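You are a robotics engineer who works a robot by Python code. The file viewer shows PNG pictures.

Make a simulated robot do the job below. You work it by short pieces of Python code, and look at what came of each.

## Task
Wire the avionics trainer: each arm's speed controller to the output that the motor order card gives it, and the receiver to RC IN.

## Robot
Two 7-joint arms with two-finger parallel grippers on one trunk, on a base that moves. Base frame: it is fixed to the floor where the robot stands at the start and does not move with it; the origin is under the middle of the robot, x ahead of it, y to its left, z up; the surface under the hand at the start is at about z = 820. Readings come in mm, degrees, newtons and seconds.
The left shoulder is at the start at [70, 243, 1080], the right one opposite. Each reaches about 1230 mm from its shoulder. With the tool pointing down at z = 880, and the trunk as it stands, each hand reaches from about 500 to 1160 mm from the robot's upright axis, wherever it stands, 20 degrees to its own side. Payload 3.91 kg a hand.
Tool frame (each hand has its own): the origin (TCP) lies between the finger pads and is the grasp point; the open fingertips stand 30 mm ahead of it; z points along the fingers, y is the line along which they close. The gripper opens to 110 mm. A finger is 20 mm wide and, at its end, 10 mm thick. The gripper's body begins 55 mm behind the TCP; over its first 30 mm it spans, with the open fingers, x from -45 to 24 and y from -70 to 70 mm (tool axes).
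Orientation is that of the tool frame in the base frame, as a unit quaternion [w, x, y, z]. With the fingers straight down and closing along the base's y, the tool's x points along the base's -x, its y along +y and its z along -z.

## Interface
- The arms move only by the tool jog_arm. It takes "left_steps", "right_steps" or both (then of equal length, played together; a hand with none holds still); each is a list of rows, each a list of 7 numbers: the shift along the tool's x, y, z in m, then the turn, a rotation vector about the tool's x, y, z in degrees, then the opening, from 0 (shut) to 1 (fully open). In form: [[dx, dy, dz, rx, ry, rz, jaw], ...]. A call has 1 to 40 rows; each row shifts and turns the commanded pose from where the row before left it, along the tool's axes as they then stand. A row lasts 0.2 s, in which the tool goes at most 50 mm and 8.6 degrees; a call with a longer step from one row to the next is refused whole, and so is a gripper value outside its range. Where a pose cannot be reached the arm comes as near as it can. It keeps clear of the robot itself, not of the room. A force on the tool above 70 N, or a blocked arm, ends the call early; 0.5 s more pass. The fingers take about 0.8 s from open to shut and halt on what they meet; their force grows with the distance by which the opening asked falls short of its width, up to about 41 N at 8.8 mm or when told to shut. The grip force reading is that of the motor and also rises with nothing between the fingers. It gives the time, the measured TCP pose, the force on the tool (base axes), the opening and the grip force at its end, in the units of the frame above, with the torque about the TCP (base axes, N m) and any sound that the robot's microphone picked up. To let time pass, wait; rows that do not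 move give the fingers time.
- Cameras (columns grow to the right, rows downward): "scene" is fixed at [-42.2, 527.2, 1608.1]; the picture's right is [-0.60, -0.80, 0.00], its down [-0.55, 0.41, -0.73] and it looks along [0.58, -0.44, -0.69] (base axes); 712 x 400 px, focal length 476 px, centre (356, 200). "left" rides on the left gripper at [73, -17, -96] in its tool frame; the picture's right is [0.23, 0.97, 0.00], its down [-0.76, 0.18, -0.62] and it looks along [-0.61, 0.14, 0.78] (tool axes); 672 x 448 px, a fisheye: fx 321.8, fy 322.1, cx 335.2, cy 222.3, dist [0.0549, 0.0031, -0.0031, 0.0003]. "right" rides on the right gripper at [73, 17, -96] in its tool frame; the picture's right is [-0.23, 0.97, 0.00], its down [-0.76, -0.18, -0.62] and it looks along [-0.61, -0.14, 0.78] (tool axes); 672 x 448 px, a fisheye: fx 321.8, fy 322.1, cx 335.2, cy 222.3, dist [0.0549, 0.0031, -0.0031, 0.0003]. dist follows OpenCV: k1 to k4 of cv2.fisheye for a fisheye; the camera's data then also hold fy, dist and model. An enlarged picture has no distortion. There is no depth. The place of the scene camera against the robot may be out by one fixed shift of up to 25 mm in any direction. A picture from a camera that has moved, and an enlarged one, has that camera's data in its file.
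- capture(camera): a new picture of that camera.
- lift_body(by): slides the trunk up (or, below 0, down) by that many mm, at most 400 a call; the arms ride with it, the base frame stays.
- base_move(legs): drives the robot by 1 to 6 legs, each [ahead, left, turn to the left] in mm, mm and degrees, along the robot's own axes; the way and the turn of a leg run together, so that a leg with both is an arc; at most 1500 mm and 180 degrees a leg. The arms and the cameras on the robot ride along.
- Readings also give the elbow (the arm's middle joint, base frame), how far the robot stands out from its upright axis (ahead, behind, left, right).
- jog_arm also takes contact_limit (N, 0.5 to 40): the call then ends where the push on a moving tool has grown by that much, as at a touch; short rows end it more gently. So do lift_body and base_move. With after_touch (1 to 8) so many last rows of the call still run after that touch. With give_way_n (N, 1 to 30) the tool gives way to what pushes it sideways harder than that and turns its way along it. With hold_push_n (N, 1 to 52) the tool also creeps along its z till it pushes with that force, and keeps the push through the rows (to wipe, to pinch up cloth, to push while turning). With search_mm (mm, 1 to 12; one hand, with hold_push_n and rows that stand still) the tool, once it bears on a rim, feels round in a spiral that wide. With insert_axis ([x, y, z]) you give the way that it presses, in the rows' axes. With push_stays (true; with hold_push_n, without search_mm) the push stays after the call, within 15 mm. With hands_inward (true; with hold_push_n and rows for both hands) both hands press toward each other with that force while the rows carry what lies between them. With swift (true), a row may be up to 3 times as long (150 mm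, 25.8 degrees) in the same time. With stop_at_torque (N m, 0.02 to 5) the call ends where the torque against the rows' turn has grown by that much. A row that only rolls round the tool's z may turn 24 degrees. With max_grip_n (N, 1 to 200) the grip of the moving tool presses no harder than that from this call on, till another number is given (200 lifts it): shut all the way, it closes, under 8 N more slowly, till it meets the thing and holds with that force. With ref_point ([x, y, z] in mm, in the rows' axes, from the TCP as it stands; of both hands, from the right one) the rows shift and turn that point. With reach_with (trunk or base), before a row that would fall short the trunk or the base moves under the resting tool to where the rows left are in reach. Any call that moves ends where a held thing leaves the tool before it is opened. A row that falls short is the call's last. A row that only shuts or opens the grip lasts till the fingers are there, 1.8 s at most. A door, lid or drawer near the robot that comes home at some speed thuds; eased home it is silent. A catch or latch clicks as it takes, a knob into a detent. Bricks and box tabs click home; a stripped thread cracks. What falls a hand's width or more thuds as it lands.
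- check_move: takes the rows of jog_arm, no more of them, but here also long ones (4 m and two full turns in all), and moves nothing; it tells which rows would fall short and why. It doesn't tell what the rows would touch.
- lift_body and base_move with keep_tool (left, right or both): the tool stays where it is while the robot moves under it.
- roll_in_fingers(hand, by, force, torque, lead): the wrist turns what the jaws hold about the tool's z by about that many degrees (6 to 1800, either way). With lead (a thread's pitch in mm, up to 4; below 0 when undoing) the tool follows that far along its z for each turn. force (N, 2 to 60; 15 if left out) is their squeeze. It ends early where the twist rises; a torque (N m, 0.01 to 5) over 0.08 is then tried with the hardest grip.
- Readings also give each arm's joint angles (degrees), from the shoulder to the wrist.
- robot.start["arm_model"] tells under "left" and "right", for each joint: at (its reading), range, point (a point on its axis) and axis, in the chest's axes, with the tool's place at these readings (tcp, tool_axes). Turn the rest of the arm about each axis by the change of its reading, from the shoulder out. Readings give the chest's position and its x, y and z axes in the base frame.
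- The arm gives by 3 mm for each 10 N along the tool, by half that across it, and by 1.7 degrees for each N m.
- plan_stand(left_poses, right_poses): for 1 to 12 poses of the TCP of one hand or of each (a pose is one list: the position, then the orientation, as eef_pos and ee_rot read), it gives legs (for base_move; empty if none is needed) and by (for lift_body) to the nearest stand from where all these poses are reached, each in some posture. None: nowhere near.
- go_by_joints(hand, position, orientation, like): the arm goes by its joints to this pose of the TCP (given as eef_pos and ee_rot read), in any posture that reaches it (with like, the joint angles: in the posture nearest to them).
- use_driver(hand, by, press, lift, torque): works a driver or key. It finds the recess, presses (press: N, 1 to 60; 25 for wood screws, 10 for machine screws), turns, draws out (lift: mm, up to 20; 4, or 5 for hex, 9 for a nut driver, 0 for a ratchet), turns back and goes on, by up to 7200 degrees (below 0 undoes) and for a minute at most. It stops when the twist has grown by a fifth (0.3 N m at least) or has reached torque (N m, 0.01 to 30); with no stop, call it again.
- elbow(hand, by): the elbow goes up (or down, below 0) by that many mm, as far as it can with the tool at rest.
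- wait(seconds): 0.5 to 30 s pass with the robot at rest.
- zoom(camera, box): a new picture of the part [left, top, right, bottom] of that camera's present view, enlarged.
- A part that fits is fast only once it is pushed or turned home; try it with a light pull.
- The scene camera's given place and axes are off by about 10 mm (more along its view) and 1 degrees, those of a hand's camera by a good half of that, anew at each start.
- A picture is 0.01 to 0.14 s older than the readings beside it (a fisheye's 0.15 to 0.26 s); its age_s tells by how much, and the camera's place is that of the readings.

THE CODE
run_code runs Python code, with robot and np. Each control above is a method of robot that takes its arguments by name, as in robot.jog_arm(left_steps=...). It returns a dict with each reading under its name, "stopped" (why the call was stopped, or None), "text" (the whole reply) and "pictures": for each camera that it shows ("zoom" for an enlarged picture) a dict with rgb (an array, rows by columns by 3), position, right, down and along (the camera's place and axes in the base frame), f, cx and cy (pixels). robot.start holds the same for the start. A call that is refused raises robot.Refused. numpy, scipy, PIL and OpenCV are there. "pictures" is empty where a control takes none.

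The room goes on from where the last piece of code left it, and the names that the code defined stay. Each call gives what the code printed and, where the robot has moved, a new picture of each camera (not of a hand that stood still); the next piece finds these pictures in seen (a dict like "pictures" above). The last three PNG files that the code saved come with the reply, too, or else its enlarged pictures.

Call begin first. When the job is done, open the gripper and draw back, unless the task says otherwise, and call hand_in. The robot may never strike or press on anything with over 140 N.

Request:
begin()

```text
The code runs in /workdir/runs/start0.
time_s: 0.0
left_eef_pos: [519.2, 377.8, 1129.5]
left_ee_rot: [-0.001, 0.0, 1.0, -0.001]
left_wrist_force: [0.6, -0.7, -0.4]
left_wrist_torque: [-0.02, 0.0, 0.01]
left_gripper_width: 110.0
left_finger_force: 0.1
left_joint angles: [89.4, 72.4, -56.3, 128.7, 111.6, -115.2, 61.0]
left_elbow: [263.1, 748.4, 1098.0]
right_eef_pos: [865.5, -198.5, 1087.6]
right_ee_rot: [0.0, -0.001, 1.0, -0.001]
right_wrist_force: [-1.0, 0.7, 0.5]
right_wrist_torque: [0.0, 0.03, -0.01]
right_gripper_width: 110.1
right_finger_force: 0.2
right_joint angles: [89.5, 35.6, -66.5, 86.2, -92.5, 112.8, -130.0]
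right_elbow: [530.5, -530.6, 1090.2]
trunk travel left (down, up): [-525.0, 415.0]
robot x, y, heading: [-0.7, -1.2, -0.1]
stands out: [930.0, 270.0, 842.0, 625.0]
chest position: [9.0, 0.7, 1080.5]
chest axes: [[1.0, 0.0, -0.009], [0.0, 1.0, -0.0017], [0.009, 0.0017, 1.0]]
at 0 s; pictures: scene, right, left
```

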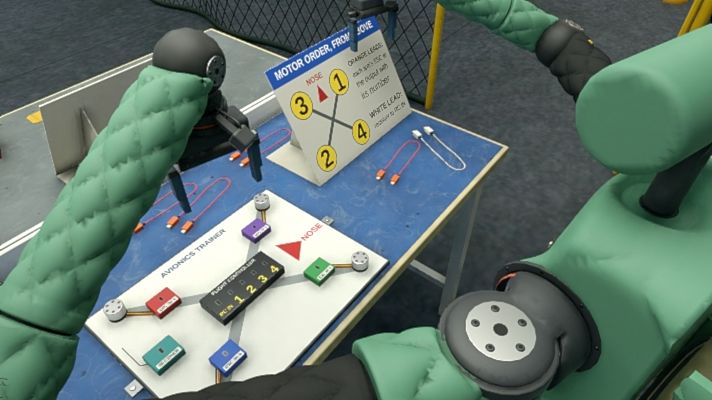

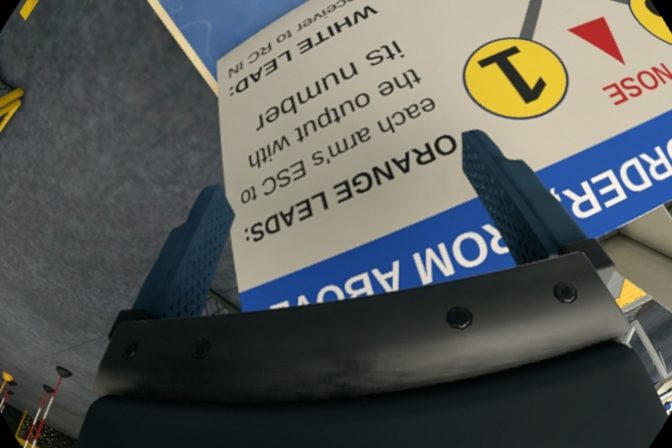

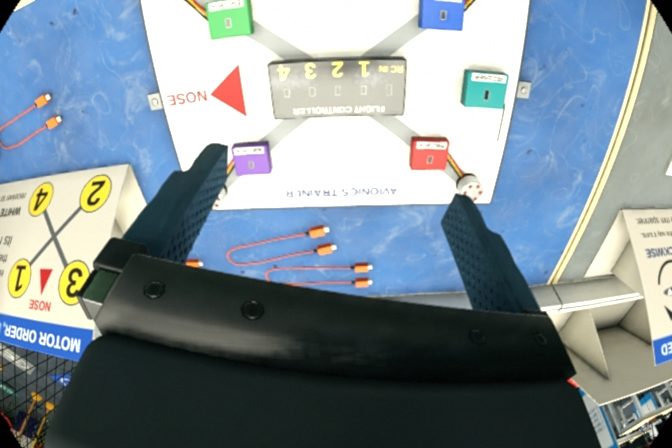

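```python
print(robot.start.keys())
print(robot.start['arm_model'])
from PIL import Image
def sv(p,name): Image.fromarray(p['rgb']).save(name)
r=robot.zoom(camera='scene',box=[250,10,490,190]); 
r=robot.zoom(camera='scene',box=[80,170,400,400]); 
r=robot.zoom(camera='left',box=[190,0,530,220]); 
print(r['text']); print({k:v for k,v in r['pictures']['zoom'].items() if k!='rgb'})
```

```text
dict_keys(['stopped', 'text', 'time_s', 'left_eef_pos', 'left_ee_rot', 'left_wrist_force', 'left_wrist_torque', 'left_gripper_width', 'left_finger_force', 'left_joint angles', 'left_elbow', 'right_eef_pos', 'right_ee_rot', 'right_wrist_force', 'right_wrist_torque', 'right_gripper_width', 'right_finger_force', 'right_joint angles', 'right_elbow', 'trunk travel left (down, up)', 'robot x, y, heading', 'stands out', 'chest position', 'chest axes', 'pictures', 'arm_model'])
{'left': {'at': [89.41, 72.44, -56.33, 128.67, 111.55, -115.2, 61.0], 'range': [[-66.0, 170.0], [-23.0, 147.0], [-147.0, 147.0], [2.0, 144.0], [-164.0, 164.0], [-115.0, 115.0], [-172.0, 172.0]], 'point': [[60.3, 154.0, 1.5], [60.3, 240.7, 1.7], [109.3, 395.3, 1.9], [253.0, 746.9, 22.9], [349.1, 642.1, 104.6], [495.6, 373.1, 250.9], [496.5, 373.2, 195.9]], 'axis': [[0.0, -1.0, -0.0017], [0.0013, -0.0017, 1.0], [-0.3017, -0.9534, -0.0012], [0.5274, -0.1659, -0.8332], [-0.4316, 0.7925, -0.4309], [-0.8744, -0.485, -0.0161], [-0.0169, -0.0028, 0.9999]], 'slides': [False, False, False, False, False, False, False], 'tcp': [498.8, 373.6, 60.9], 'tool_axes': [[-0.9999, -0.0002, -0.0169], [-0.0002, 1.0, 0.0028], [0.0169, 0.0028, -0.9999]]}, 'right': {'at': [89.45, 35.56, -66.5, 86.17, -92.5, 112.75, -130.04], 'range': [[-66.0, 170.0], [-23.0, 147.0], [-147.0, 147.0], [2.0, 144.0], [-164.0, 164.0], [-115.0, 115.0], [-172.0, 172.0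]], 'point': [[60.3, -157.7, 1.0], [60.3, -244.3, 0.9], [192.3, -338.7, 0.6], [520.1, -531.2, 14.9], [642.6, -442.0, 77.5], [841.8, -202.7, 212.9], [842.7, -202.6, 157.9]], 'axis': [[0.0, -1.0, -0.0017], [-0.0006, 0.0017, -1.0], [0.8135, -0.5815, -0.0015], [-0.2313, -0.326, 0.9166], [0.5867, 0.7048, 0.3987], [-0.7652, 0.6437, -0.0118], [0.0174, 0.0023, -0.9998]], 'slides': [False, False, False, False, False, False, False], 'tcp': [845.1, -202.3, 22.9], 'tool_axes': [[-0.9998, 0.0004, -0.0174], [0.0004, 1.0, 0.0023], [0.0174, 0.0023, -0.9998]]}}
1.54 times; it has an f, cx and cy of its own
{'position': array([ 447.2,  359.8, 1224.1]), 'right': array([-2.290e-01,  9.734e-01, -3.000e-04]), 'down': array([0.7621, 0.1795, 0.6221]), 'along': array([ 0.6057,  0.1423, -0.7829]), 'f': 495.1, 'cx': 276.8, 'cy': 562.8, 'age_s': 0.19}
at 0 s; pictures: 002_zoom.png, 003_zoom.png, 004_zoom.png
```

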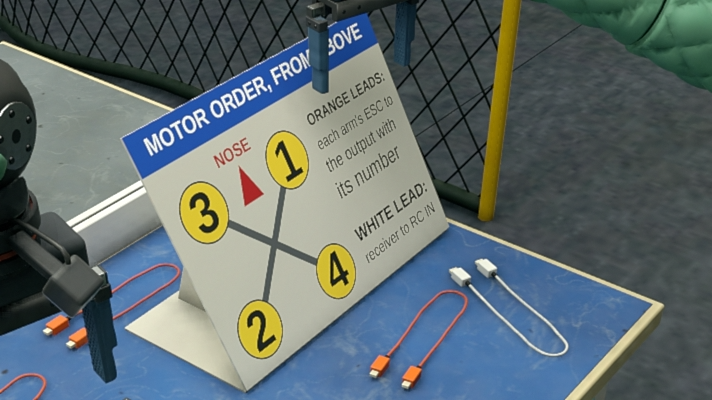

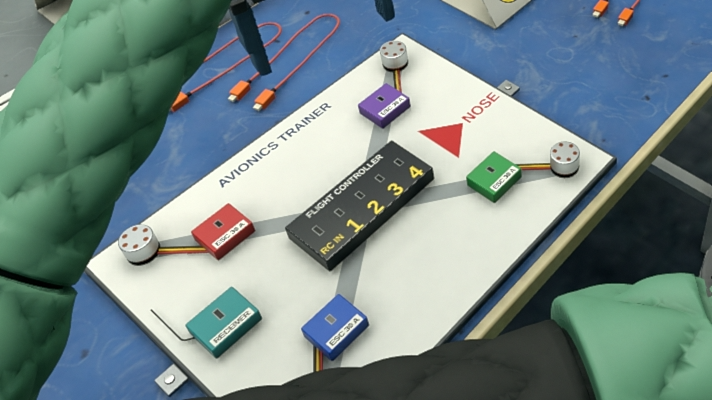

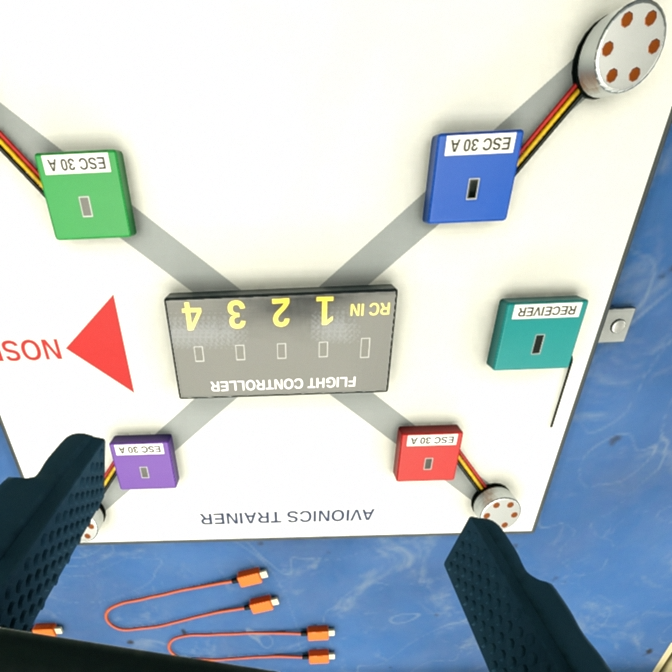

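```python
import time, cv2
from scipy.spatial.transform import Rotation as Rot
np.set_printoptions(precision=2,suppress=True,linewidth=160)
def q2R(q): return Rot.from_quat([q[1],q[2],q[3],q[0]]).as_matrix()
def R2q(R):
    x,y,z,w=Rot.from_matrix(R).as_quat(); return [w,x,y,z]
def ray(p,u,v):
    if p.get('dist') is not None:
        K=np.array([[p['f'],0,p['cx']],[0,p.get('fy',p['f']),p['cy']],[0,0,1.]])
        x,y=cv2.fisheye.undistortPoints(np.array([[[u,v]]],float),K,np.array(p['dist'],float))[0,0]
    else:
        x,y=(u-p['cx'])/p['f'],(v-p['cy'])/p['f']
    d=x*np.array(p['right'])+y*np.array(p['down'])+np.array(p['along'])
    return d/np.linalg.norm(d)
def hit(p,u,v,z):
    d=ray(p,u,v);o=np.array(p['position']);return o+d*(z-o[2])/d[2]
P=robot.start['pictures']
for k in P: print(k,{a:b for a,b in P[k].items() if a!='rgb'})
for n,(u,v) in dict(green=(228,22),blue=(441,13),red=(429,157),purple=(251,163),rec=(486,96),rcin=(390,89),o1=(363,90),o4=(286,92),pa=(319,232),pb=(327,249),pc=(363,268),pd=(363,283),pe=(193,263),pf=(43,100),pg=(53,123)).items():
    print(n,hit(P['left'],u,v,825 if n[0]=='p' and len(n)==2 else 850))
for n,(u,v) in dict(green=(321,267),purple=(256,228),red=(163,300),blue=(228,353),rec=(163,353),pa=(187,227),pb=(173,221),w1=(417,134),w2=(429,130),wl=(464,168),o1=(381,174),o2=(395,179),ol=(413,141),card1=(320,186),card2=(413,112),card3=(266,156),tc=(508,147),te=(306,363)).items():
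    print(n,hit(P['scene'],u,v,850 if n in('green','purple','red','blue','rec') else 823))
```

```text
scene {'position': array([ -42.2,  527.2, 1608.1]), 'right': array([-0.6, -0.8,  0. ]), 'down': array([-0.55,  0.41, -0.73]), 'along': array([ 0.58, -0.44, -0.69]), 'f': 476.4, 'cx': 356.0, 'cy': 200.0, 'age_s': 0.044}
right {'position': array([ 793.5, -181.9, 1183.9]), 'right': array([ 0.23,  0.97, -0.  ]), 'down': array([ 0.76, -0.18,  0.62]), 'along': array([ 0.61, -0.14, -0.78]), 'f': 321.8, 'cx': 335.2, 'cy': 222.3, 'fy': 322.1, 'dist': array([ 0.05,  0.  , -0.  ,  0.  ]), 'model': 'fisheye', 'age_s': 0.2}
left {'position': array([ 447.2,  359.8, 1224.1]), 'right': array([-0.23,  0.97, -0.  ]), 'down': array([0.76, 0.18, 0.62]), 'along': array([ 0.61,  0.14, -0.78]), 'f': 321.8, 'cx': 335.2, 'cy': 222.3, 'fy': 322.1, 'dist': array([ 0.05,  0.  , -0.  ,  0.  ]), 'model': 'fisheye', 'age_s': 0.19}
green [490.58 249.07 850.  ]
blue [427.73 473.22 850.  ]
red [601.3  523.03 850.  ]
purple [664.4  295.88 850.  ]
rec [501.02 562.99 850.  ]
rcin [528.8  444.57 850.  ]
o1 [538.13 414.3  850.  ]
o4 [560.43 327.2  850.  ]
pa [781.58 411.33 825.  ]
pb [815.54 432.04 825.  ]
pc [846.73 505.13 825.  ]
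pd [886.41 517.   825.  ]
pe [912.74 193.83 825.  ]
pf [624.38 -63.63 825.  ]
pg [662.76 -50.2  825.  ]
green [486.62 217.95 850.  ]
purple [662.04 271.06 850.  ]
red [600.81 502.15 850.  ]
blue [426.21 452.21 850.  ]
rec [493.86 542.15 850.  ]
pa [783.99 385.56 823.  ]
pb [821.45 403.78 823.  ]
w1 [ 738.75 -275.52  823.  ]
w2 [ 732.69 -316.05  823.  ]
wl [ 553.51 -270.95  823.  ]
o1 [664.06 -83.9  823.  ]
o2 [627.64 -99.78 823.  ]
ol [ 720.74 -244.23  823.  ]
card1 [719.27  66.32 823.  ]
card2 [ 829.72 -342.12  823.  ]
card3 [906.2  114.26 823.  ]
tc [ 544.39 -432.91  823.  ]
te [342.61 348.12 823.  ]
at 0 s; pictures: none, as the robot has not moved
```

```python
S=dict(robot.start)
JAW={'left':1.0,'right':1.0}
def upd(r):
    for k,v in r.items():
        if k not in('pictures',): S[k]=v
    return r
def pose(h): return np.array(S[h+'_eef_pos'],float),q2R(S[h+'_ee_rot'])
def rows_to(p0,R0,p1,R1,jaw,n=None,vs=40,va=7.5,jaw0=None):
    rv=Rot.from_matrix(R0.T@R1).as_rotvec()
    if n is None: n=max(1,int(np.ceil(max(np.linalg.norm(p1-p0)/vs,np.degrees(np.linalg.norm(rv))/va))))
    rows=[];R=R0
    for i in range(n):
        d=R.T@((p1-p0)/n)/1000
        rows.append([*map(float,d),*map(float,np.degrees(rv/n)),float(jaw)])
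        R=R@Rot.from_rotvec(rv/n).as_matrix()
    return rows
def brief(h):
    p,R=pose(h)
    print(h,'p',p,'z',R[:,2],'y',R[:,1],'F',S[h+'_wrist_force'],'w',S[h+'_gripper_width'],'gf',S[h+'_finger_force'],'J',S[h+'_joint angles'],'el',S[h+'_elbow'],'t',S['time_s'],'stop:',S.get('stopped'))
def goto(h,p1,R1=None,jaw=None,vs=40,va=7.5,n=None,quiet=False,**kw):
    p0,R0=pose(h)
    if R1 is None: R1=R0
    if jaw is not None: JAW[h]=jaw
    rows=rows_to(p0,R0,np.array(p1,float),R1,JAW[h],n=n,vs=vs,va=va)
    for i in range(0,len(rows),40):
        r=upd(robot.jog_arm(**{h+'_steps':rows[i:i+40]},**kw))
        if r['stopped']: break
    p,R=pose(h)
    if not quiet:
        brief(h); print('   err',p-np.array(p1),np.degrees(Rot.from_matrix(R@R1.T).as_rotvec()))
    return r
def chk(h,p1,R1):
    p0,R0=pose(h)
    rows=rows_to(p0,R0,np.array(p1,float),R1,JAW[h],vs=100,va=15)
    return robot.check_move(**{h+'_steps':rows})['text']
def Rz(a): return Rot.from_euler('z',a,degrees=True).as_matrix()
def Ry(a): return Rot.from_euler('y',a,degrees=True).as_matrix()
def Rx(a): return Rot.from_euler('x',a,degrees=True).as_matrix()
RD=np.diag([-1.,1,-1])
# yaw: heading of tool -x when pointing down; tilt>0: fingers point toward heading (camera looks more forward); tilt<0: fingers point back
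def ori(yaw,tilt=0): return Rz(yaw)@Ry(-tilt)@RD
print(ori(0,30))
print(chk('left',[800,440,980],ori(15,-20)))
```

```text
[[-0.87  0.    0.5 ]
 [ 0.    1.    0.  ]
 [-0.5   0.   -0.87]]
every row is in reach
at 0 s; pictures: scene
```

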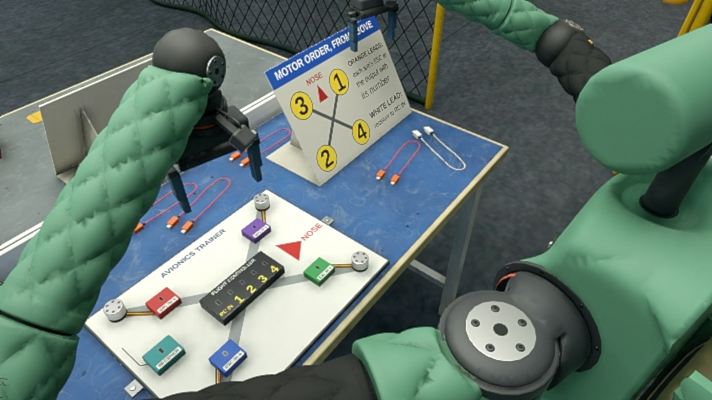

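```python
r=goto('left',[760,420,960],ori(15,0))
print(r['text'])
```

```text
left p [758.1 419.2 962.4] z [ 0.01 -0.   -1.  ] y [-0.25  0.97 -0.  ] F [-0.4, -0.2, 1.3] w 110.0 gf 0.0 J [82.3, 62.3, -70.8, 103.4, 88.6, -102.2, 55.0] el [351.0, 702.7, 1049.5] t 2.2 stop: None
   err [-1.9 -0.8  2.4] [-0.07 -0.36 -0.3 ]
time_s: 2.2
left_eef_pos: [758.1, 419.2, 962.4]
left_ee_rot: [0.003, -0.128, 0.992, -0.001]
left_wrist_force: [-0.4, -0.2, 1.3]
left_wrist_torque: [-0.02, 0.04, 0.02]
left_gripper_width: 110.0
left_finger_force: 0.0
left_joint angles: [82.3, 62.3, -70.8, 103.4, 88.6, -102.2, 55.0]
left_elbow: [351.0, 702.7, 1049.5]
right_eef_pos: [864.1, -199.3, 1087.2]
right_ee_rot: [0.0, -0.001, 1.0, -0.001]
right_wrist_force: [0.4, -0.6, 0.4]
right_wrist_torque: [-0.02, -0.01, -0.02]
right_gripper_width: 110.1
right_finger_force: 0.0
right_joint angles: [89.8, 35.6, -66.5, 86.3, -92.3, 113.0, -129.8]
right_elbow: [530.4, -529.3, 1088.3]
left joints allow a turn about the tool's z of: [220.0, -110.0]
trunk travel left (down, up): [-525.0, 415.0]
robot x, y, heading: [-0.7, -1.2, -0.1]
stands out: [929.0, 270.0, 798.0, 625.0]
chest position: [10.6, 1.9, 1075.4]
chest axes: [[1.0, 0.0, -0.0098], [0.0, 1.0, -0.0016], [0.0098, 0.0016, 1.0]]
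at 2 s; pictures: scene, left
```

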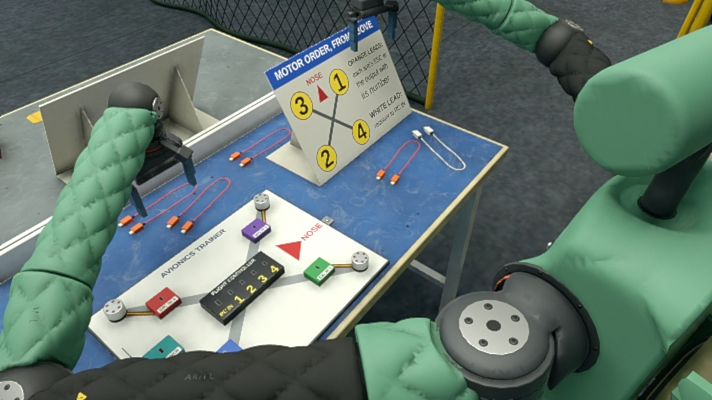

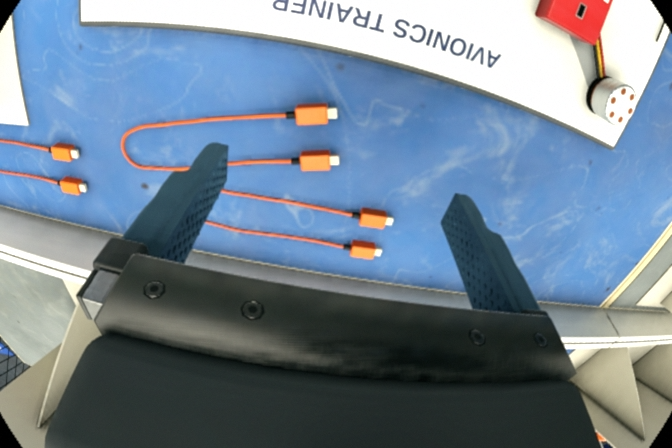

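```python
OBS={}
OBS['a']=dict(seen['left']);OBS['a']['pose']=pose('left')
z1=robot.zoom(camera='left',box=[260,82,372,194])['pictures']['zoom']
z2=robot.zoom(camera='left',box=[310,180,422,292])['pictures']['zoom']
z3=robot.zoom(camera='scene',box=[400,110,480,190])['pictures']['zoom']
print({k:v for k,v in z1.items() if k!='rgb'},z1['rgb'].shape)
```

```text
{'position': array([ 692.1,  384.4, 1058.8]), 'right': array([-0.47,  0.88, -0.  ]), 'down': array([0.69, 0.36, 0.63]), 'along': array([ 0.56,  0.29, -0.78]), 'f': 1771.6, 'cx': 450.6, 'cy': 827.8, 'age_s': 0.17} (672, 672, 3)
at 2 s; pictures: 009_zoom.png, 010_zoom.png, 011_zoom.png
```

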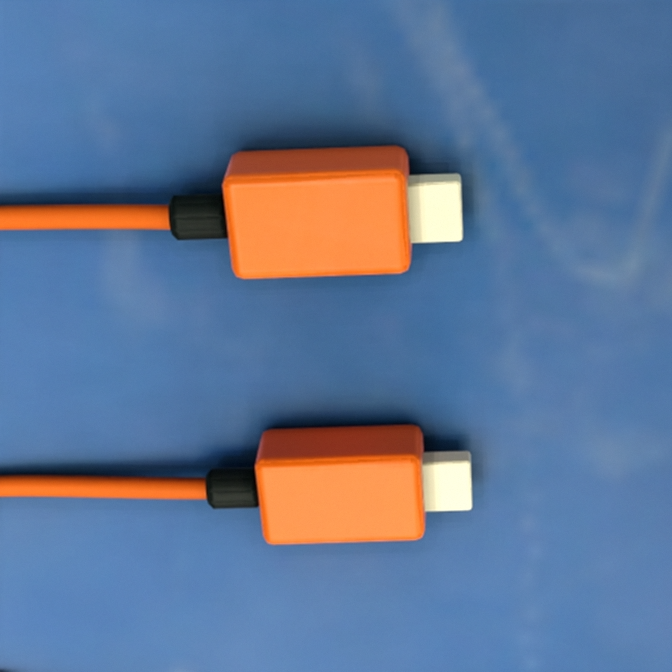

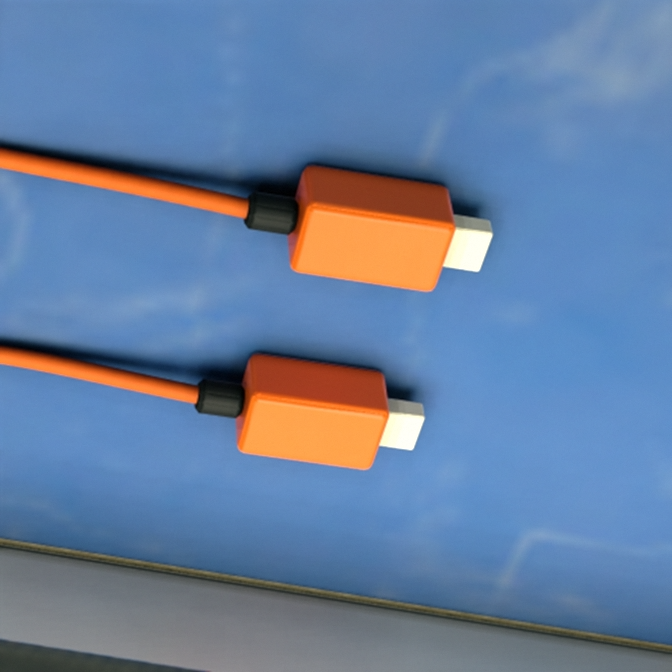

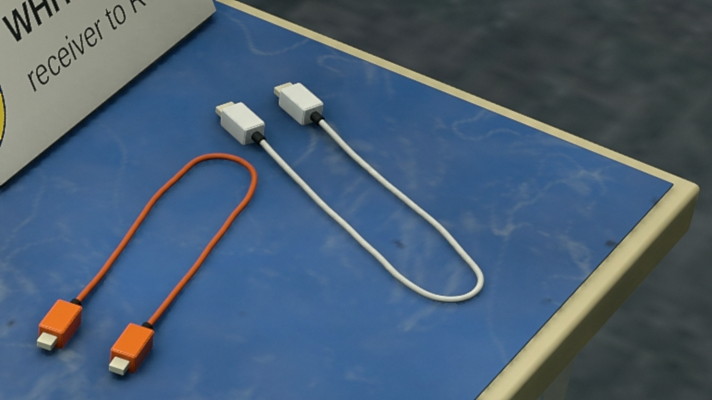

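```python
CAM={'left':np.array([73,-17,-96.]),'right':np.array([73,17,-96.])}
CAX={}
for h in('left','right'):
    p=robot.start['pictures'][h];R=q2R(robot.start[h+'_ee_rot']);t=np.array(robot.start[h+'_eef_pos'])
    CAM[h]=R.T@(p['position']-t);CAX[h]=R.T@np.array([p['right'],p['down'],p['along']]).T
    print(h,CAM[h]);print(np.array2string(CAX[h],precision=4))
def look_pose(h,target,dist,R,pix=(335,130)):
    # TCP position so that target appears at pix at given distance
    d=np.array([(pix[0]-335.2)/322,(pix[1]-222.3)/322]);th=np.linalg.norm(d)
    v=np.array([*(d/th*np.sin(th)),np.cos(th)]) if th>0 else np.array([0,0,1.])
    cam=np.array(target)-dist*(R@CAX[h]@v)
    return cam-R@CAM[h]
R=ori(15,-15);p=look_pose('left',[545,385,850],230,R);print(p);print(chk('left',p,R))
r=goto('left',p,R)
```

```text
left [ 72.19 -18.19 -94.42]
[[ 0.229  -0.7609 -0.6073]
 [ 0.9734  0.1783  0.1439]
 [-0.0012 -0.624   0.7814]]
right [ 71.97  16.55 -96.33]
[[-0.2296 -0.7609 -0.6068]
 [ 0.9733 -0.1803 -0.1424]
 [-0.0011 -0.6232  0.782 ]]
[563.6 388.1 967.7]
every row is in reach
left p [563.7 387.1 967. ] z [-0.26 -0.07 -0.96] y [-0.26  0.97  0.  ] F [-0.2, -0.9, 0.4] w 110.0 gf 0.2 J [77.9, 73.0, -67.1, 123.4, 107.4, -107.4, 68.8] el [260.1, 750.5, 1055.9] t 4.4 stop: None
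   err [ 0.1 -1.  -0.7] [0.06 0.55 0.06]
at 4 s; pictures: scene, left
```

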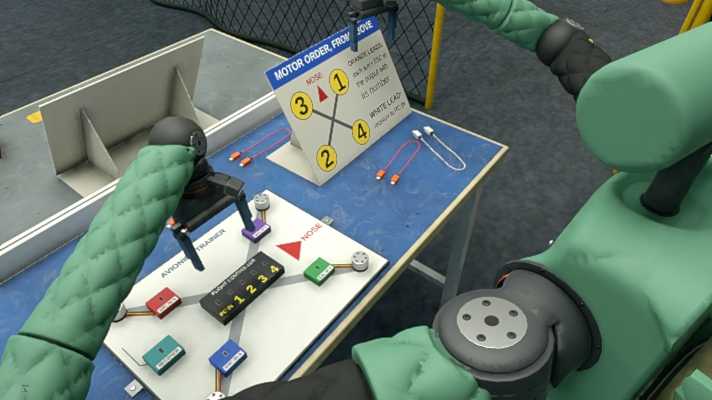

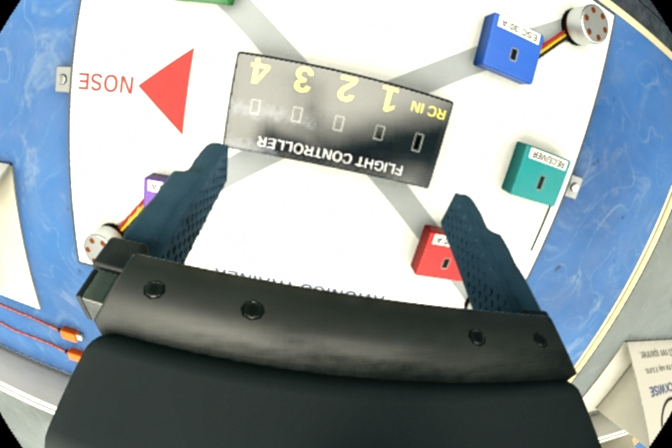

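```python
def camintool(h,p,ps=None):
    t,R=ps if ps is not None else pose(h)
    return R.T@(p['position']-t), np.degrees(Rot.from_matrix(CAX[h].T@R.T@np.array([p['right'],p['down'],p['along']]).T).as_rotvec())
print(camintool('left',OBS['a'],OBS['a']['pose']),camintool('left',seen['left']))
z1=robot.zoom(camera='left',box=[330,80,442,192])['pictures']['zoom']
print(camintool('left',z1), {k:v for k,v in z1.items() if k!='rgb'})
z2=robot.zoom(camera='left',box=[460,0,572,112])['pictures']['zoom']
print(camintool('left',z2), {k:v for k,v in z2.items() if k!='rgb'})
z3=robot.zoom(camera='scene',box=[140,160,280,280])['pictures']['zoom']
r=robot.wait(seconds=0.5);upd(r);brief('left');print(S['left_ee_rot'])
```

```text
(array([ 72.12, -17.17, -96.77]), array([-0.03,  0.05,  0.15])) (array([ 73.54, -17.37, -95.68]), array([-0.01, -0.13, -0.02]))
(array([ 73.54, -17.37, -95.68]), array([-0.01, -0.13, -0.02])) {'position': array([ 524.6,  358.2, 1078.8]), 'right': array([-0.47,  0.88,  0.06]), 'down': array([0.82, 0.4 , 0.4 ]), 'along': array([ 0.33,  0.24, -0.91]), 'f': 1728.9, 'cx': 36.9, 'cy': 834.8, 'age_s': 0.183}
(array([ 73.54, -17.37, -95.68]), array([-0.01, -0.13, -0.02])) {'position': array([ 524.6,  358.2, 1078.8]), 'right': array([-0.47,  0.88,  0.06]), 'down': array([0.82, 0.4 , 0.4 ]), 'along': array([ 0.33,  0.24, -0.91]), 'f': 1079.8, 'cx': -452.6, 'cy': 1063.1, 'age_s': 0.183}
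left p [563.9 387.1 966.9] z [-0.26 -0.07 -0.96] y [-0.26  0.97  0.  ] F [1.1, 0.3, -0.1] w 110.0 gf 0.1 J [77.9, 73.0, -67.1, 123.4, 107.4, -107.4, 68.8] el [260.1, 750.5, 1055.9] t 4.9 stop: None
[-0.134, -0.13, 0.982, -0.016]
at 5 s; pictures: scene, 015_zoom.png, 016_zoom.png, 017_zoom.png
```

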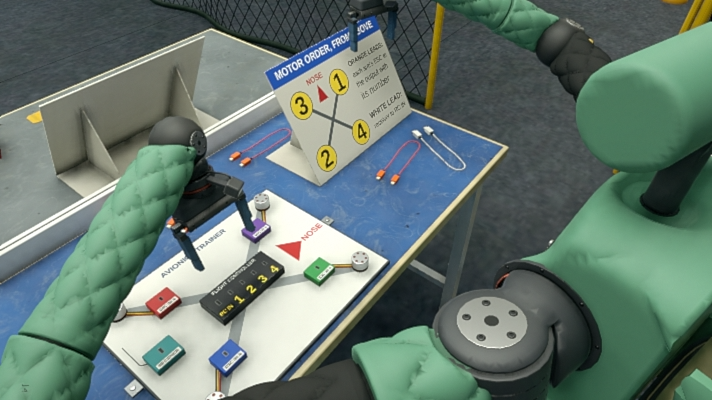

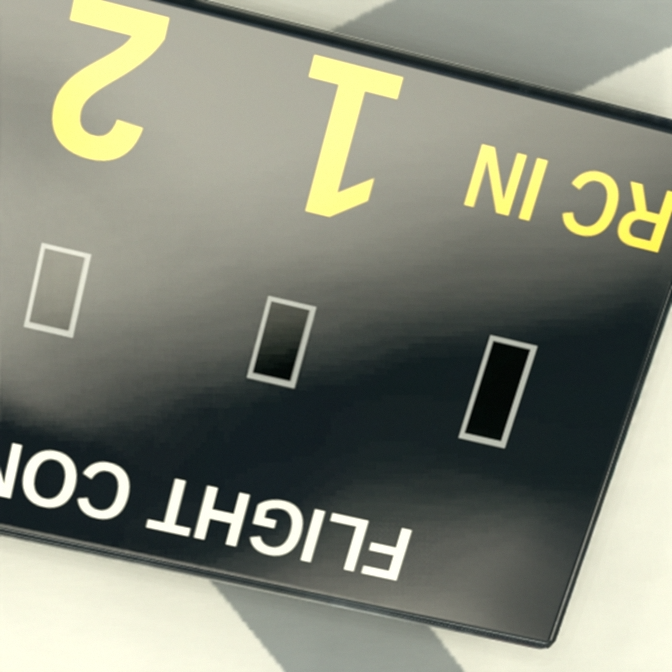

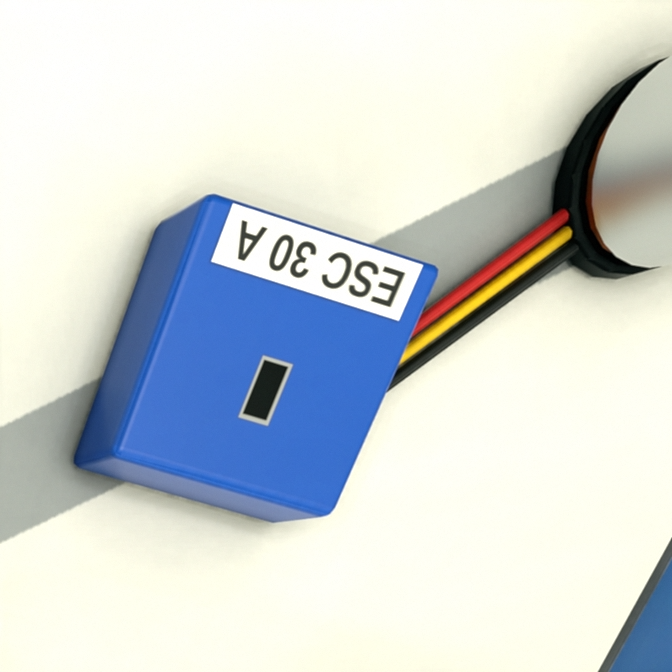

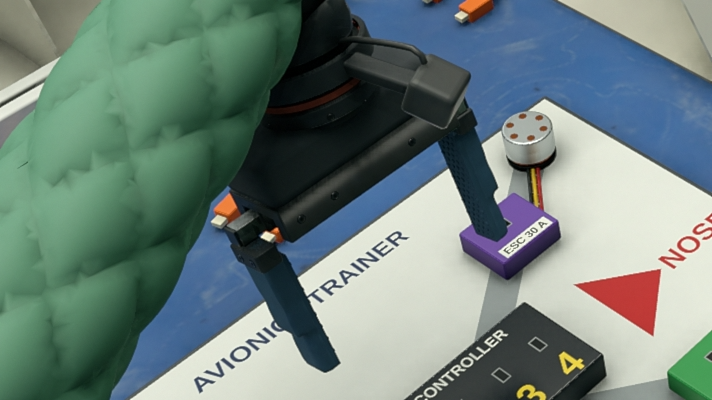

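```python
def axes(p): return np.array([p['right'],p['down'],p['along']],float).T
def proj(p,X):
    X=np.asarray(X,float);c=(X-np.array(p['position']))@axes(p)
    if p.get('dist') is not None:
        r=np.hypot(c[...,0],c[...,1]);th=np.arctan2(r,c[...,2]);k=p['dist']
        td=th*(1+k[0]*th**2+k[1]*th**4+k[2]*th**6+k[3]*th**8);s=td/np.maximum(r,1e-9)
        return np.stack([p['f']*c[...,0]*s+p['cx'],p.get('fy',p['f'])*c[...,1]*s+p['cy']],-1)
    return np.stack([p['f']*c[...,0]/c[...,2]+p['cx'],p['f']*c[...,1]/c[...,2]+p['cy']],-1)
def ortho(p,C,ex,ey,w,h,res):
    # image right = ex, image down = ey
    u,v=np.meshgrid((np.arange(int(w/res))-(int(w/res)-1)/2)*res,(np.arange(int(h/res))-(int(h/res)-1)/2)*res)
    X=np.array(C)+u[...,None]*np.array(ex)+v[...,None]*np.array(ey)
    m=proj(p,X).astype(np.float32)
    return cv2.remap(p['rgb'],m[...,0],m[...,1],cv2.INTER_CUBIC)
def cap(h): return robot.capture(camera=h)['pictures'][h]
def zoomat(h,p,X,size=112):
    u,v=proj(p,X);W,H=(712,400) if h=='scene' else (672,448)
    l=int(np.clip(u-size/2,0,W-size));t=int(np.clip(v-size/2,0,H-size))
    z=robot.zoom(camera=h,box=[l,t,l+size,t+size])['pictures']['zoom'];z['cam']=h;return z
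def save(img,name): Image.fromarray(np.ascontiguousarray(img)).save(name)
for n,(u,v) in dict(rc=(498,391),o1=(281,342),o2=(57,290)).items(): print(n,hit(z1,u,v,850),hit(P['left'],*dict(rc=(390,89),o1=(363,90),o2=(338,91))[n],850))
print(hit(z2,266,390,850))
YAW=14.6
E1=Rz(YAW)[:,0];E2=Rz(YAW)[:,1];EZ=np.array([0,0,1.])
save(ortho(z1,hit(z1,281,342,850),-E2,-E1,80,30,0.08),'o.png')
t0=time.time();pp=cap('left');print(time.time()-t0);zoomat('left',pp,[545,385,850]);print(time.time()-t0)
```

```text
rc [522.54 442.66 850.  ] [528.8  444.57 850.  ]
o1 [530.45 413.62 850.  ] [538.13 414.3  850.  ]
o2 [538.15 384.69 850.  ] [546.28 386.35 850.  ]
[423.32 475.11 850.  ]
1.909132480621338
3.7445333003997803
at 5 s; pictures: o.png
```

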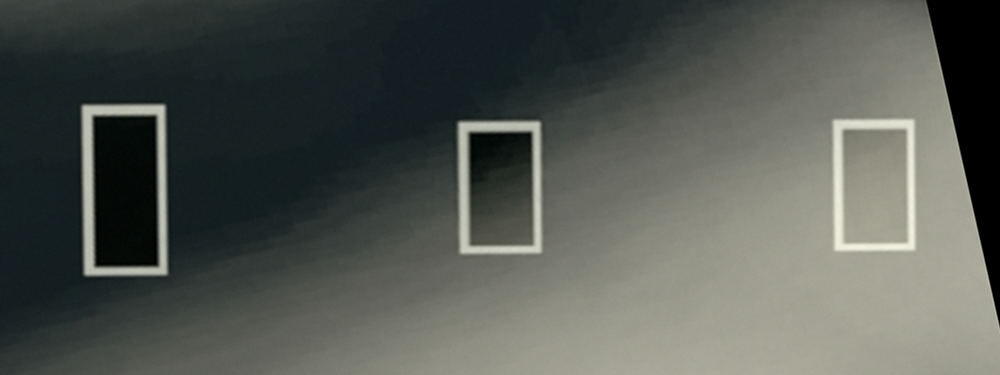

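```python
from scipy.optimize import least_squares
AM=robot.start['arm_model']
def fk(h,q,cp=None,cR=None):
    m=AM[h];R=np.eye(3);t=np.zeros(3);pts=[];axs=[]
    for i in range(7):
        a=np.array(m['axis'][i],float);a/=np.linalg.norm(a);p=np.array(m['point'][i],float)
        pts.append(R@p+t);axs.append(R@a)
        Ri=Rot.from_rotvec(a*np.radians(q[i]-m['at'][i])).as_matrix()
        t=R@(p-Ri@p)+t;R=R@Ri
    if cp is None: cp=np.array(S['chest position']);cR=np.array(S['chest axes']).T
    T=Rot.from_matrix(np.array(m['tool_axes']).T).as_matrix()
    return cp+cR@(R@np.array(m['tcp'])+t),cR@R@T,np.array(pts)@cR.T+cp,np.array(axs)@cR.T
for h in('left','right'):
    p,R,pts,_=fk(h,S[h+'_joint angles']);print(p,pose(h)[0],np.degrees(Rot.from_matrix(R@pose(h)[1].T).as_rotvec()),pts[3],S[h+'_elbow'])
def ik(h,p,R,q0,cp=None,cR=None,wm=0.0,it=60):
    rg=np.array(AM[h]['range']);q=np.array(q0,float);mid=rg.mean(1);hw=(rg[:,1]-rg[:,0])/2
    for k in range(it):
        pp,RR,pts,axs=fk(h,q,cp,cR)
        e=np.r_[(p-pp)/300,Rot.from_matrix(R@RR.T).as_rotvec()]
        J=np.vstack([np.cross(axs,pp-pts).T/300,axs.T])
        Ji=J.T@np.linalg.inv(J@J.T+1e-4*np.eye(6))
        g=-((q-mid)/hw)**7*wm
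        dq=Ji@e+(np.eye(7)-Ji@J)@g
        dq*=min(1,0.3/max(1e-9,abs(dq).max()))
        q=np.clip(q+np.degrees(dq),rg[:,0],rg[:,1])
        if wm==0 and np.linalg.norm(e)<1e-4: break
    pp,RR,pts,axs=fk(h,q,cp,cR)
    err=np.linalg.norm(np.r_[(p-pp)/300,Rot.from_matrix(R@RR.T).as_rotvec()])
    return q,err,np.minimum(q-rg[:,0],rg[:,1]-q).min(),pts[3]
TH=38
def ins(yaw): return ori(yaw,TH)
tests={'right':[('pick L1',[800,410,850],ori(YAW-90,-52)),('pick L2',[880,500,850],ori(YAW-90,-52)),('pick L4',[640,-70,850],ori(YAW-90,-52)),('pickW',[735,-290,850],ori(YAW+180,-52)),
 ('ins G r',[490,240,890],ins(YAW+90)),('ins B r',[428,460,890],ins(YAW+90)),('ins R r',[600,510,890],ins(YAW+90)),('ins FC f',[530,380,890],ins(YAW)),('ins FC r',[540,380,890],ins(YAW+90))],
 'left':[('ins FC l',[540,400,890],ins(YAW-90)),('ins FC f',[530,380,890],ins(YAW)),('ins B l',[428,490,890],ins(YAW-90)),('ins B f',[410,470,890],ins(YAW)),('ins rec',[500,580,890],ins(YAW-90))]}
for name,cp,yaw in [('now',[10,0,1080],0),('up250',[10,0,1330],0),('back+left',[-120,250,1280],YAW)]:
    print(name)
    for h in tests:
        for n,p,R in tests[h]:
            best=None
            for dj in(-150,0,150):
                q0=np.array([70,40,-60,100,90 if h=='left' else -90,-70 if h=='left' else 70,dj])
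                s=ik(h,np.array(p,float),R,q0,np.array(cp,float),Rz(yaw),wm=0.2,it=80)
                if best is None or (s[1]<0.02,s[2])>(best[1]<0.02,best[2]): best=s
            print('  ',h,n,np.round(best[0]),'err %.3f marg %.0f'%best[1:3],np.round(best[3]))
```

```text
[554.58 387.16 973.75] [563.9 387.1 966.9] [ 0.15 -0.57  0.17] [ 259.4   750.33 1056.84] [260.1, 750.5, 1055.9]
[ 854.41 -199.18 1095.26] [ 864.2 -198.6 1086.7] [ 0.07 -0.56 -0.09] [ 529.47 -528.95 1092.65] [527.4, -529.3, 1090.2]
now
   right pick L1 [ 74.  -4. -78.  62. -72.  57. -51.] err 0.000 marg 19 [ 589. -169.  942.]
   right pick L2 [ 80. -23. -80.  14. -56.  66. -76.] err 0.373 marg 0 [ 549.    1. 1011.]
   right pick L4 [ 59.  49. -66. 116. -69.  62. -51.] err 0.000 marg 28 [ 406. -630.  901.]
   right pickW [  47.   64.  -55.  126. -143.   59.   50.] err 0.000 marg 18 [ 280. -717.  919.]
   right ins G r [  45.    4.  -54.  120. -114.   96.  167.] err 0.000 marg 5 [ 472. -252.  717.]
   right ins B r [  45.  -17.  -63.  103. -127.   93.  170.] err 0.000 marg 2 [443. -52. 738.]
   right ins R r [ 74. -12. -77.  79. -97.  66. 162.] err 0.000 marg 10 [573. -92. 946.]
   right ins FC f [ 103.  -12. -104.  105. -119.   81.  -71.] err 0.000 marg 11 [ 579.  -96. 1198.]
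   right ins FC r [  52.   -6.  -60.  102. -116.   89.  164.] err 0.000 marg 8 [ 506. -151.  771.]
   left ins FC l [ 51.  92. -58. 129. 115. -56. -48.] err 0.000 marg 15 [  91.  782. 1091.]
   left ins FC f [ 124.   85. -134.  144.   44.  -74. -172.] err 1.851 marg 0 [ 149.  776. 1106.]
   left ins B l [ 68. 110. -80. 132. 124. -58. -66.] err 0.000 marg 12 [ -65.  762. 1142.]
   left ins B f [ -27.  147.  -40.  144.  -29.  -45. -172.] err 0.481 marg 0 [ 292.  554. 1464.]
   left ins rec [ 67. 104. -77. 117. 128. -65. -73.] err 0.000 marg 27 [ -16.  774. 1127.]
up250
   right pick L1 [ 60. -10. -80.  45. -72.  52. -72.] err 0.000 marg 13 [ 531. -115. 1076.]
   right pick L2 [ 60. -18. -67.  19. -78.  59. -83.] err 0.535 marg 5 [ 518.  -49. 1096.]
   right pick L4 [ 41.  44. -66. 103. -78.  57. -68.] err 0.000 marg 41 [ 356. -593. 1029.]
   right pickW [   2.   25.  -10.  113. -157.   57.    5.] err 0.000 marg 7 [ 127. -469.  841.]
   right ins G r [  26.    9.  -58.  111. -129.   84.  147.] err 0.000 marg 25 [ 325. -296.  855.]
   right ins B r [  29.  -10.  -69.   94. -138.   78.  155.] err 0.000 marg 13 [ 340. -113.  879.]
   right ins R r [  54.  -13.  -79.   69. -111.   60.  148.] err 0.000 marg 10 [ 494.  -85. 1033.]
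   right ins FC f [  79.  -13. -115.   97. -141.   80.  -70.] err 0.000 marg 10 [ 578.  -87. 1223.]
   right ins FC r [  36.   -2.  -65.   93. -126.   76.  149.] err 0.000 marg 21 [ 405. -187.  908.]
   left ins FC l [ 30.  82. -62. 119. 102. -40. -58.] err 0.000 marg 25 [ 138.  772. 1251.]
   left ins FC f [ 40.  76. -80. 135.  14. -69.  92.] err 0.000 marg 9 [ 182.  758. 1212.]
   left ins B l [ 35.  97. -78. 122. 121. -32. -82.] err 0.000 marg 22 [  59.  782. 1361.]
   left ins B f [ 30.  93. -83. 141.   1. -56. 102.] err 0.000 marg 3 [  77.  783. 1331.]
   left ins rec [ 37.  94. -74. 108. 130. -43. -91.] err 0.000 marg 34 [  79.  783. 1338.]
back+left
   right pick L1 [ 57.  27. -65.  63. -70.  63. -74.] err 0.000 marg 50 [ 469.  -68. 1028.]
   right pick L2 [ 65.   8. -65.  30. -67.  69. -86.] err 0.000 marg 28 [ 495.  110. 1075.]
   right pick L4 [ 38.  72. -59.  90. -49.  66. -96.] err 0.000 marg 49 [ 258. -426. 1139.]
   right pickW [  -2.   81.  -24.   95. -131.   16.   34.] err 0.000 marg 33 [ 164. -478. 1182.]
   right ins G r [ 43.  58. -64. 121. -94.  58. 141.] err 0.000 marg 23 [ 335. -338. 1063.]
   right ins B r [  24.   20.  -42.  117. -123.   87.  149.] err 0.000 marg 23 [276. -67. 824.]
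   right ins R r [  50.   25.  -61.   93. -104.   69.  144.] err 0.000 marg 28 [437. -61. 973.]
   right ins FC f [  83.   33. -112.  121. -148.   77.  -77.] err 0.000 marg 16 [ 520. -109. 1210.]
   right ins FC r [  43.   39.  -58.  109. -102.   68.  145.] err 0.000 marg 27 [ 387. -195.  974.]
   left ins FC l [ 53.  36. -71. 107.  79. -60. -29.] err 0.000 marg 37 [ 166.  876. 1021.]
   left ins FC f [ 69.  28. -96. 117.  28. -87.  94.] err 0.000 marg 27 [ 271.  825. 1102.]
   left ins B l [ 47.  51. -68. 120.  81. -58. -32.] err 0.000 marg 24 [  44.  957. 1045.]
   left ins B f [ 61.  42. -94. 133.  21. -89.  93.] err 0.000 marg 11 [ 154.  919. 1080.]
   left ins rec [ 48.  52. -64. 108.  91. -61. -46.] err 0.000 marg 36 [  48.  961. 1057.]
at 5 s; pictures: none, as the robot has not moved
```

```python
r=upd(robot.lift_body(by=200));brief('left');brief('right')
r=goto('left',[520,560,1230],ori(110,0))
print(r['text'])
```

```text
left p [ 564.8  388.2 1167. ] z [-0.26 -0.07 -0.96] y [-0.26  0.97  0.  ] F [0.9, 0.3, 0.3] w 110.0 gf 0.1 J [78.8, 73.2, -68.2, 123.6, 107.6, -107.0, 68.7] el [257.3, 747.9, 1258.0] t 7.8 stop: None
right p [ 864.3 -197.7 1286.2] z [-0. -0. -1.] y [-0.  1. -0.] F [0.8, 0.7, -0.2] w 110.1 gf 0.1 J [89.0, 35.7, -66.1, 86.6, -92.7, 113.0, -129.9] el [529.1, -532.7, 1286.7] t 7.8 stop: None
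left p [ 519.3  559.2 1230.2] z [ 0.01 -0.   -1.  ] y [-0.94 -0.34 -0.01] F [0.1, 0.5, 0.2] w 110.0 gf 0.0 J [79.5, 92.8, -62.1, 123.8, 99.8, -103.4, 142.3] el [79.5, 781.6, 1299.3] t 11.0 stop: None
   err [-0.7 -0.8  0.2] [-0.1  -0.35  0.11]
time_s: 11.0
left_eef_pos: [519.3, 559.2, 1230.2]
left_ee_rot: [-0.001, 0.82, -0.573, 0.003]
left_wrist_force: [0.1, 0.5, 0.2]
left_wrist_torque: [-0.02, 0.02, -0.01]
left_gripper_width: 110.0
left_finger_force: 0.0
left_joint angles: [79.5, 92.8, -62.1, 123.8, 99.8, -103.4, 142.3]
left_elbow: [79.5, 781.6, 1299.3]
right_eef_pos: [864.6, -198.8, 1286.3]
right_ee_rot: [-0.001, -0.001, 1.0, -0.001]
right_wrist_force: [-0.6, 0.0, -0.5]
right_wrist_torque: [-0.01, -0.02, 0.0]
right_gripper_width: 110.1
right_finger_force: 0.1
right_joint angles: [88.9, 35.7, -66.1, 86.4, -92.8, 112.9, -130.1]
right_elbow: [529.1, -532.7, 1286.7]
left joints allow a turn about the tool's z of: [310.0, -30.0]
trunk travel left (down, up): [-725.0, 215.0]
robot x, y, heading: [-0.7, -1.2, -0.1]
stands out: [931.0, 270.0, 870.0, 625.0]
chest position: [10.7, 3.7, 1281.3]
chest axes: [[1.0, 0.0, -0.0081], [0.0, 1.0, -0.0024], [0.0081, 0.0024, 1.0]]
at 11 s; pictures: scene, right, left
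```

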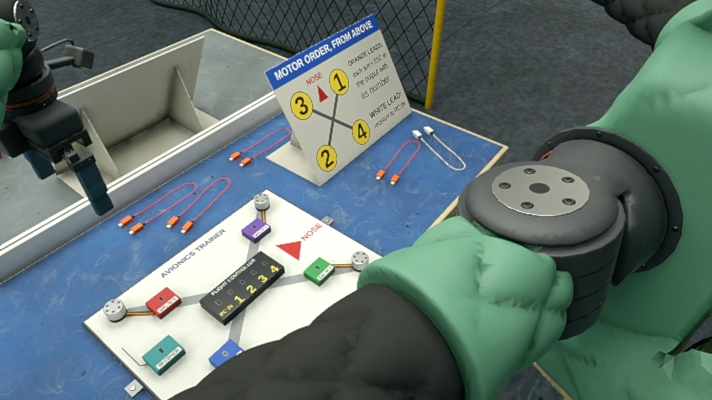

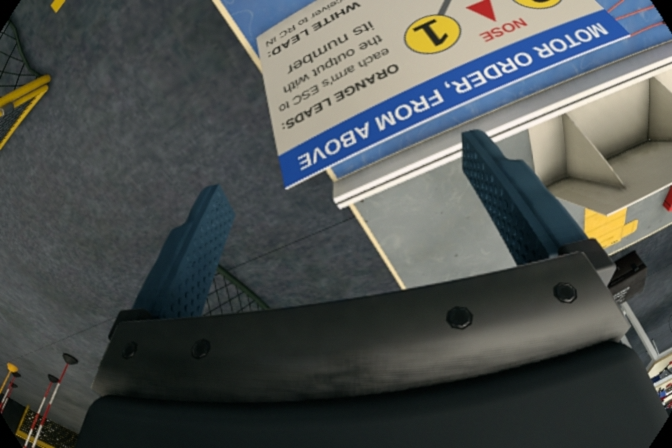

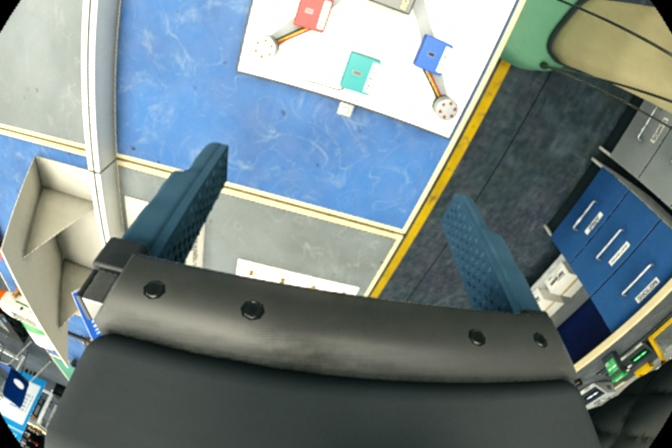

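```python
p=seen['left']
for u,v,z in [(548,228,0),(592,160,0),(600,146,0),(640,80,0),(585,360,820),(670,280,820),(400,235,820),(520,0,820),(505,60,0),(550,70,0)]:
    X=hit(p,u,v,z);print((u,v),X,'e1 %.0f e2 %.0f'%(X@E1,X@E2))
r=goto('left',[480,560,1260],ori(135,0))
```

```text
(548, 228) [-1101.93   703.1      0.  ] e1 -889 e2 958
(592, 160) [-932.5   247.55    0.  ] e1 -840 e2 475
(600, 146) [-900.04  164.25    0.  ] e1 -830 e2 386
(640, 80) [-789.44 -237.32    0.  ] e1 -824 e2 -31
(585, 360) [-1022.68   872.34   820.  ] e1 -770 e2 1102
(670, 280) [-830.15  379.67  820.  ] e1 -708 e2 577
(400, 235) [214.33 785.07 820.  ] e1 405 e2 706
(520, 0) [345.8  318.03 820.  ] e1 415 e2 221
(505, 60) [-125.4   257.68    0.  ] e1 -56 e2 281
(550, 70) [-328.55  135.89    0.  ] e1 -284 e2 214
left p [ 478.1  561.1 1261.1] z [ 0.  0. -1.] y [-0.71 -0.71 -0.  ] F [0.9, 0.4, 0.3] w 110.0 gf 0.0 J [80.5, 95.9, -58.4, 126.3, 103.8, -106.8, 167.9] el [48.7, 784.3, 1303.3] t 12.4 stop: None
   err [-1.9  1.1  1.1] [ 0.11 -0.04  0.08]
at 12 s; pictures: scene, left
```

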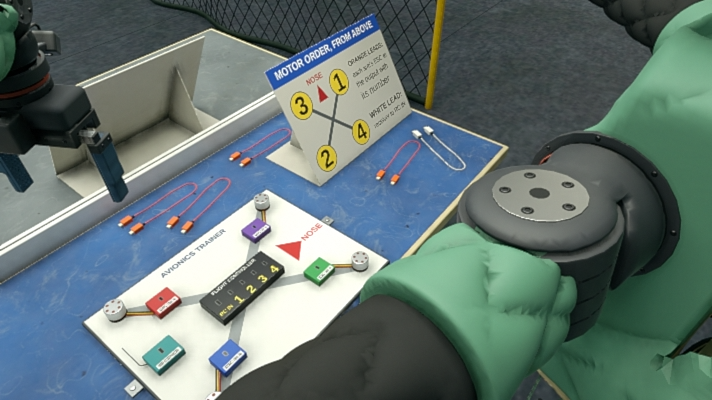

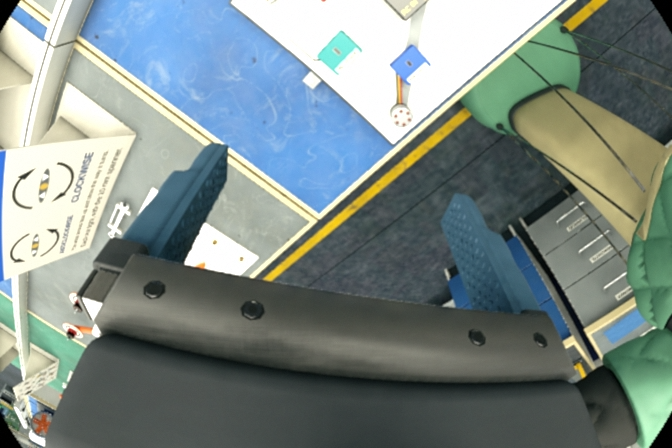

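```python
r=goto('left',[600,330,1230],ori(0,0))
r=upd(robot.base_move(legs=[[-120,250,0],[0,0,14.7]]));print(r['text'])
```

```text
left p [ 600.2  330.5 1230.6] z [-0. -0. -1.] y [ 0.01  1.   -0.  ] F [0.0, -0.1, -0.2] w 110.0 gf 0.2 J [80.4, 66.0, -62.2, 125.9, 97.8, -107.3, 59.9] el [320.8, 723.8, 1269.3] t 16.7 stop: None
   err [0.2 0.5 0.6] [-0.23  0.   -0.34]
time_s: 20.1
left_eef_pos: [375.6, 729.3, 1229.8]
left_ee_rot: [-0.001, -0.128, 0.992, -0.002]
left_wrist_force: [0.6, 0.1, 0.6]
left_wrist_torque: [-0.02, 0.0, 0.01]
left_gripper_width: 110.0
left_finger_force: 0.0
left_joint angles: [80.5, 65.9, -62.2, 125.9, 97.8, -107.5, 60.0]
left_elbow: [4.8, 1036.7, 1270.1]
right_eef_pos: [766.0, 285.1, 1287.1]
right_ee_rot: [-0.001, -0.129, 0.992, -0.002]
right_wrist_force: [0.9, 0.6, 0.2]
right_wrist_torque: [-0.05, -0.02, -0.01]
right_gripper_width: 110.1
right_finger_force: 0.1
right_joint angles: [87.9, 35.7, -65.7, 87.2, -93.5, 112.7, -129.7]
right_elbow: [528.5, -123.5, 1293.2]
trunk travel left (down, up): [-739.0, 201.0]
robot x, y, heading: [-120.0, 255.5, 14.9]
stands out: [930.0, 270.0, 817.0, 625.0]
chest position: [-108.4, 260.4, 1294.3]
chest axes: [[0.9667, 0.2559, -0.0095], [-0.2559, 0.9667, -0.0024], [0.0085, 0.0047, 1.0]]
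at 20 s; pictures: scene, right, left
```

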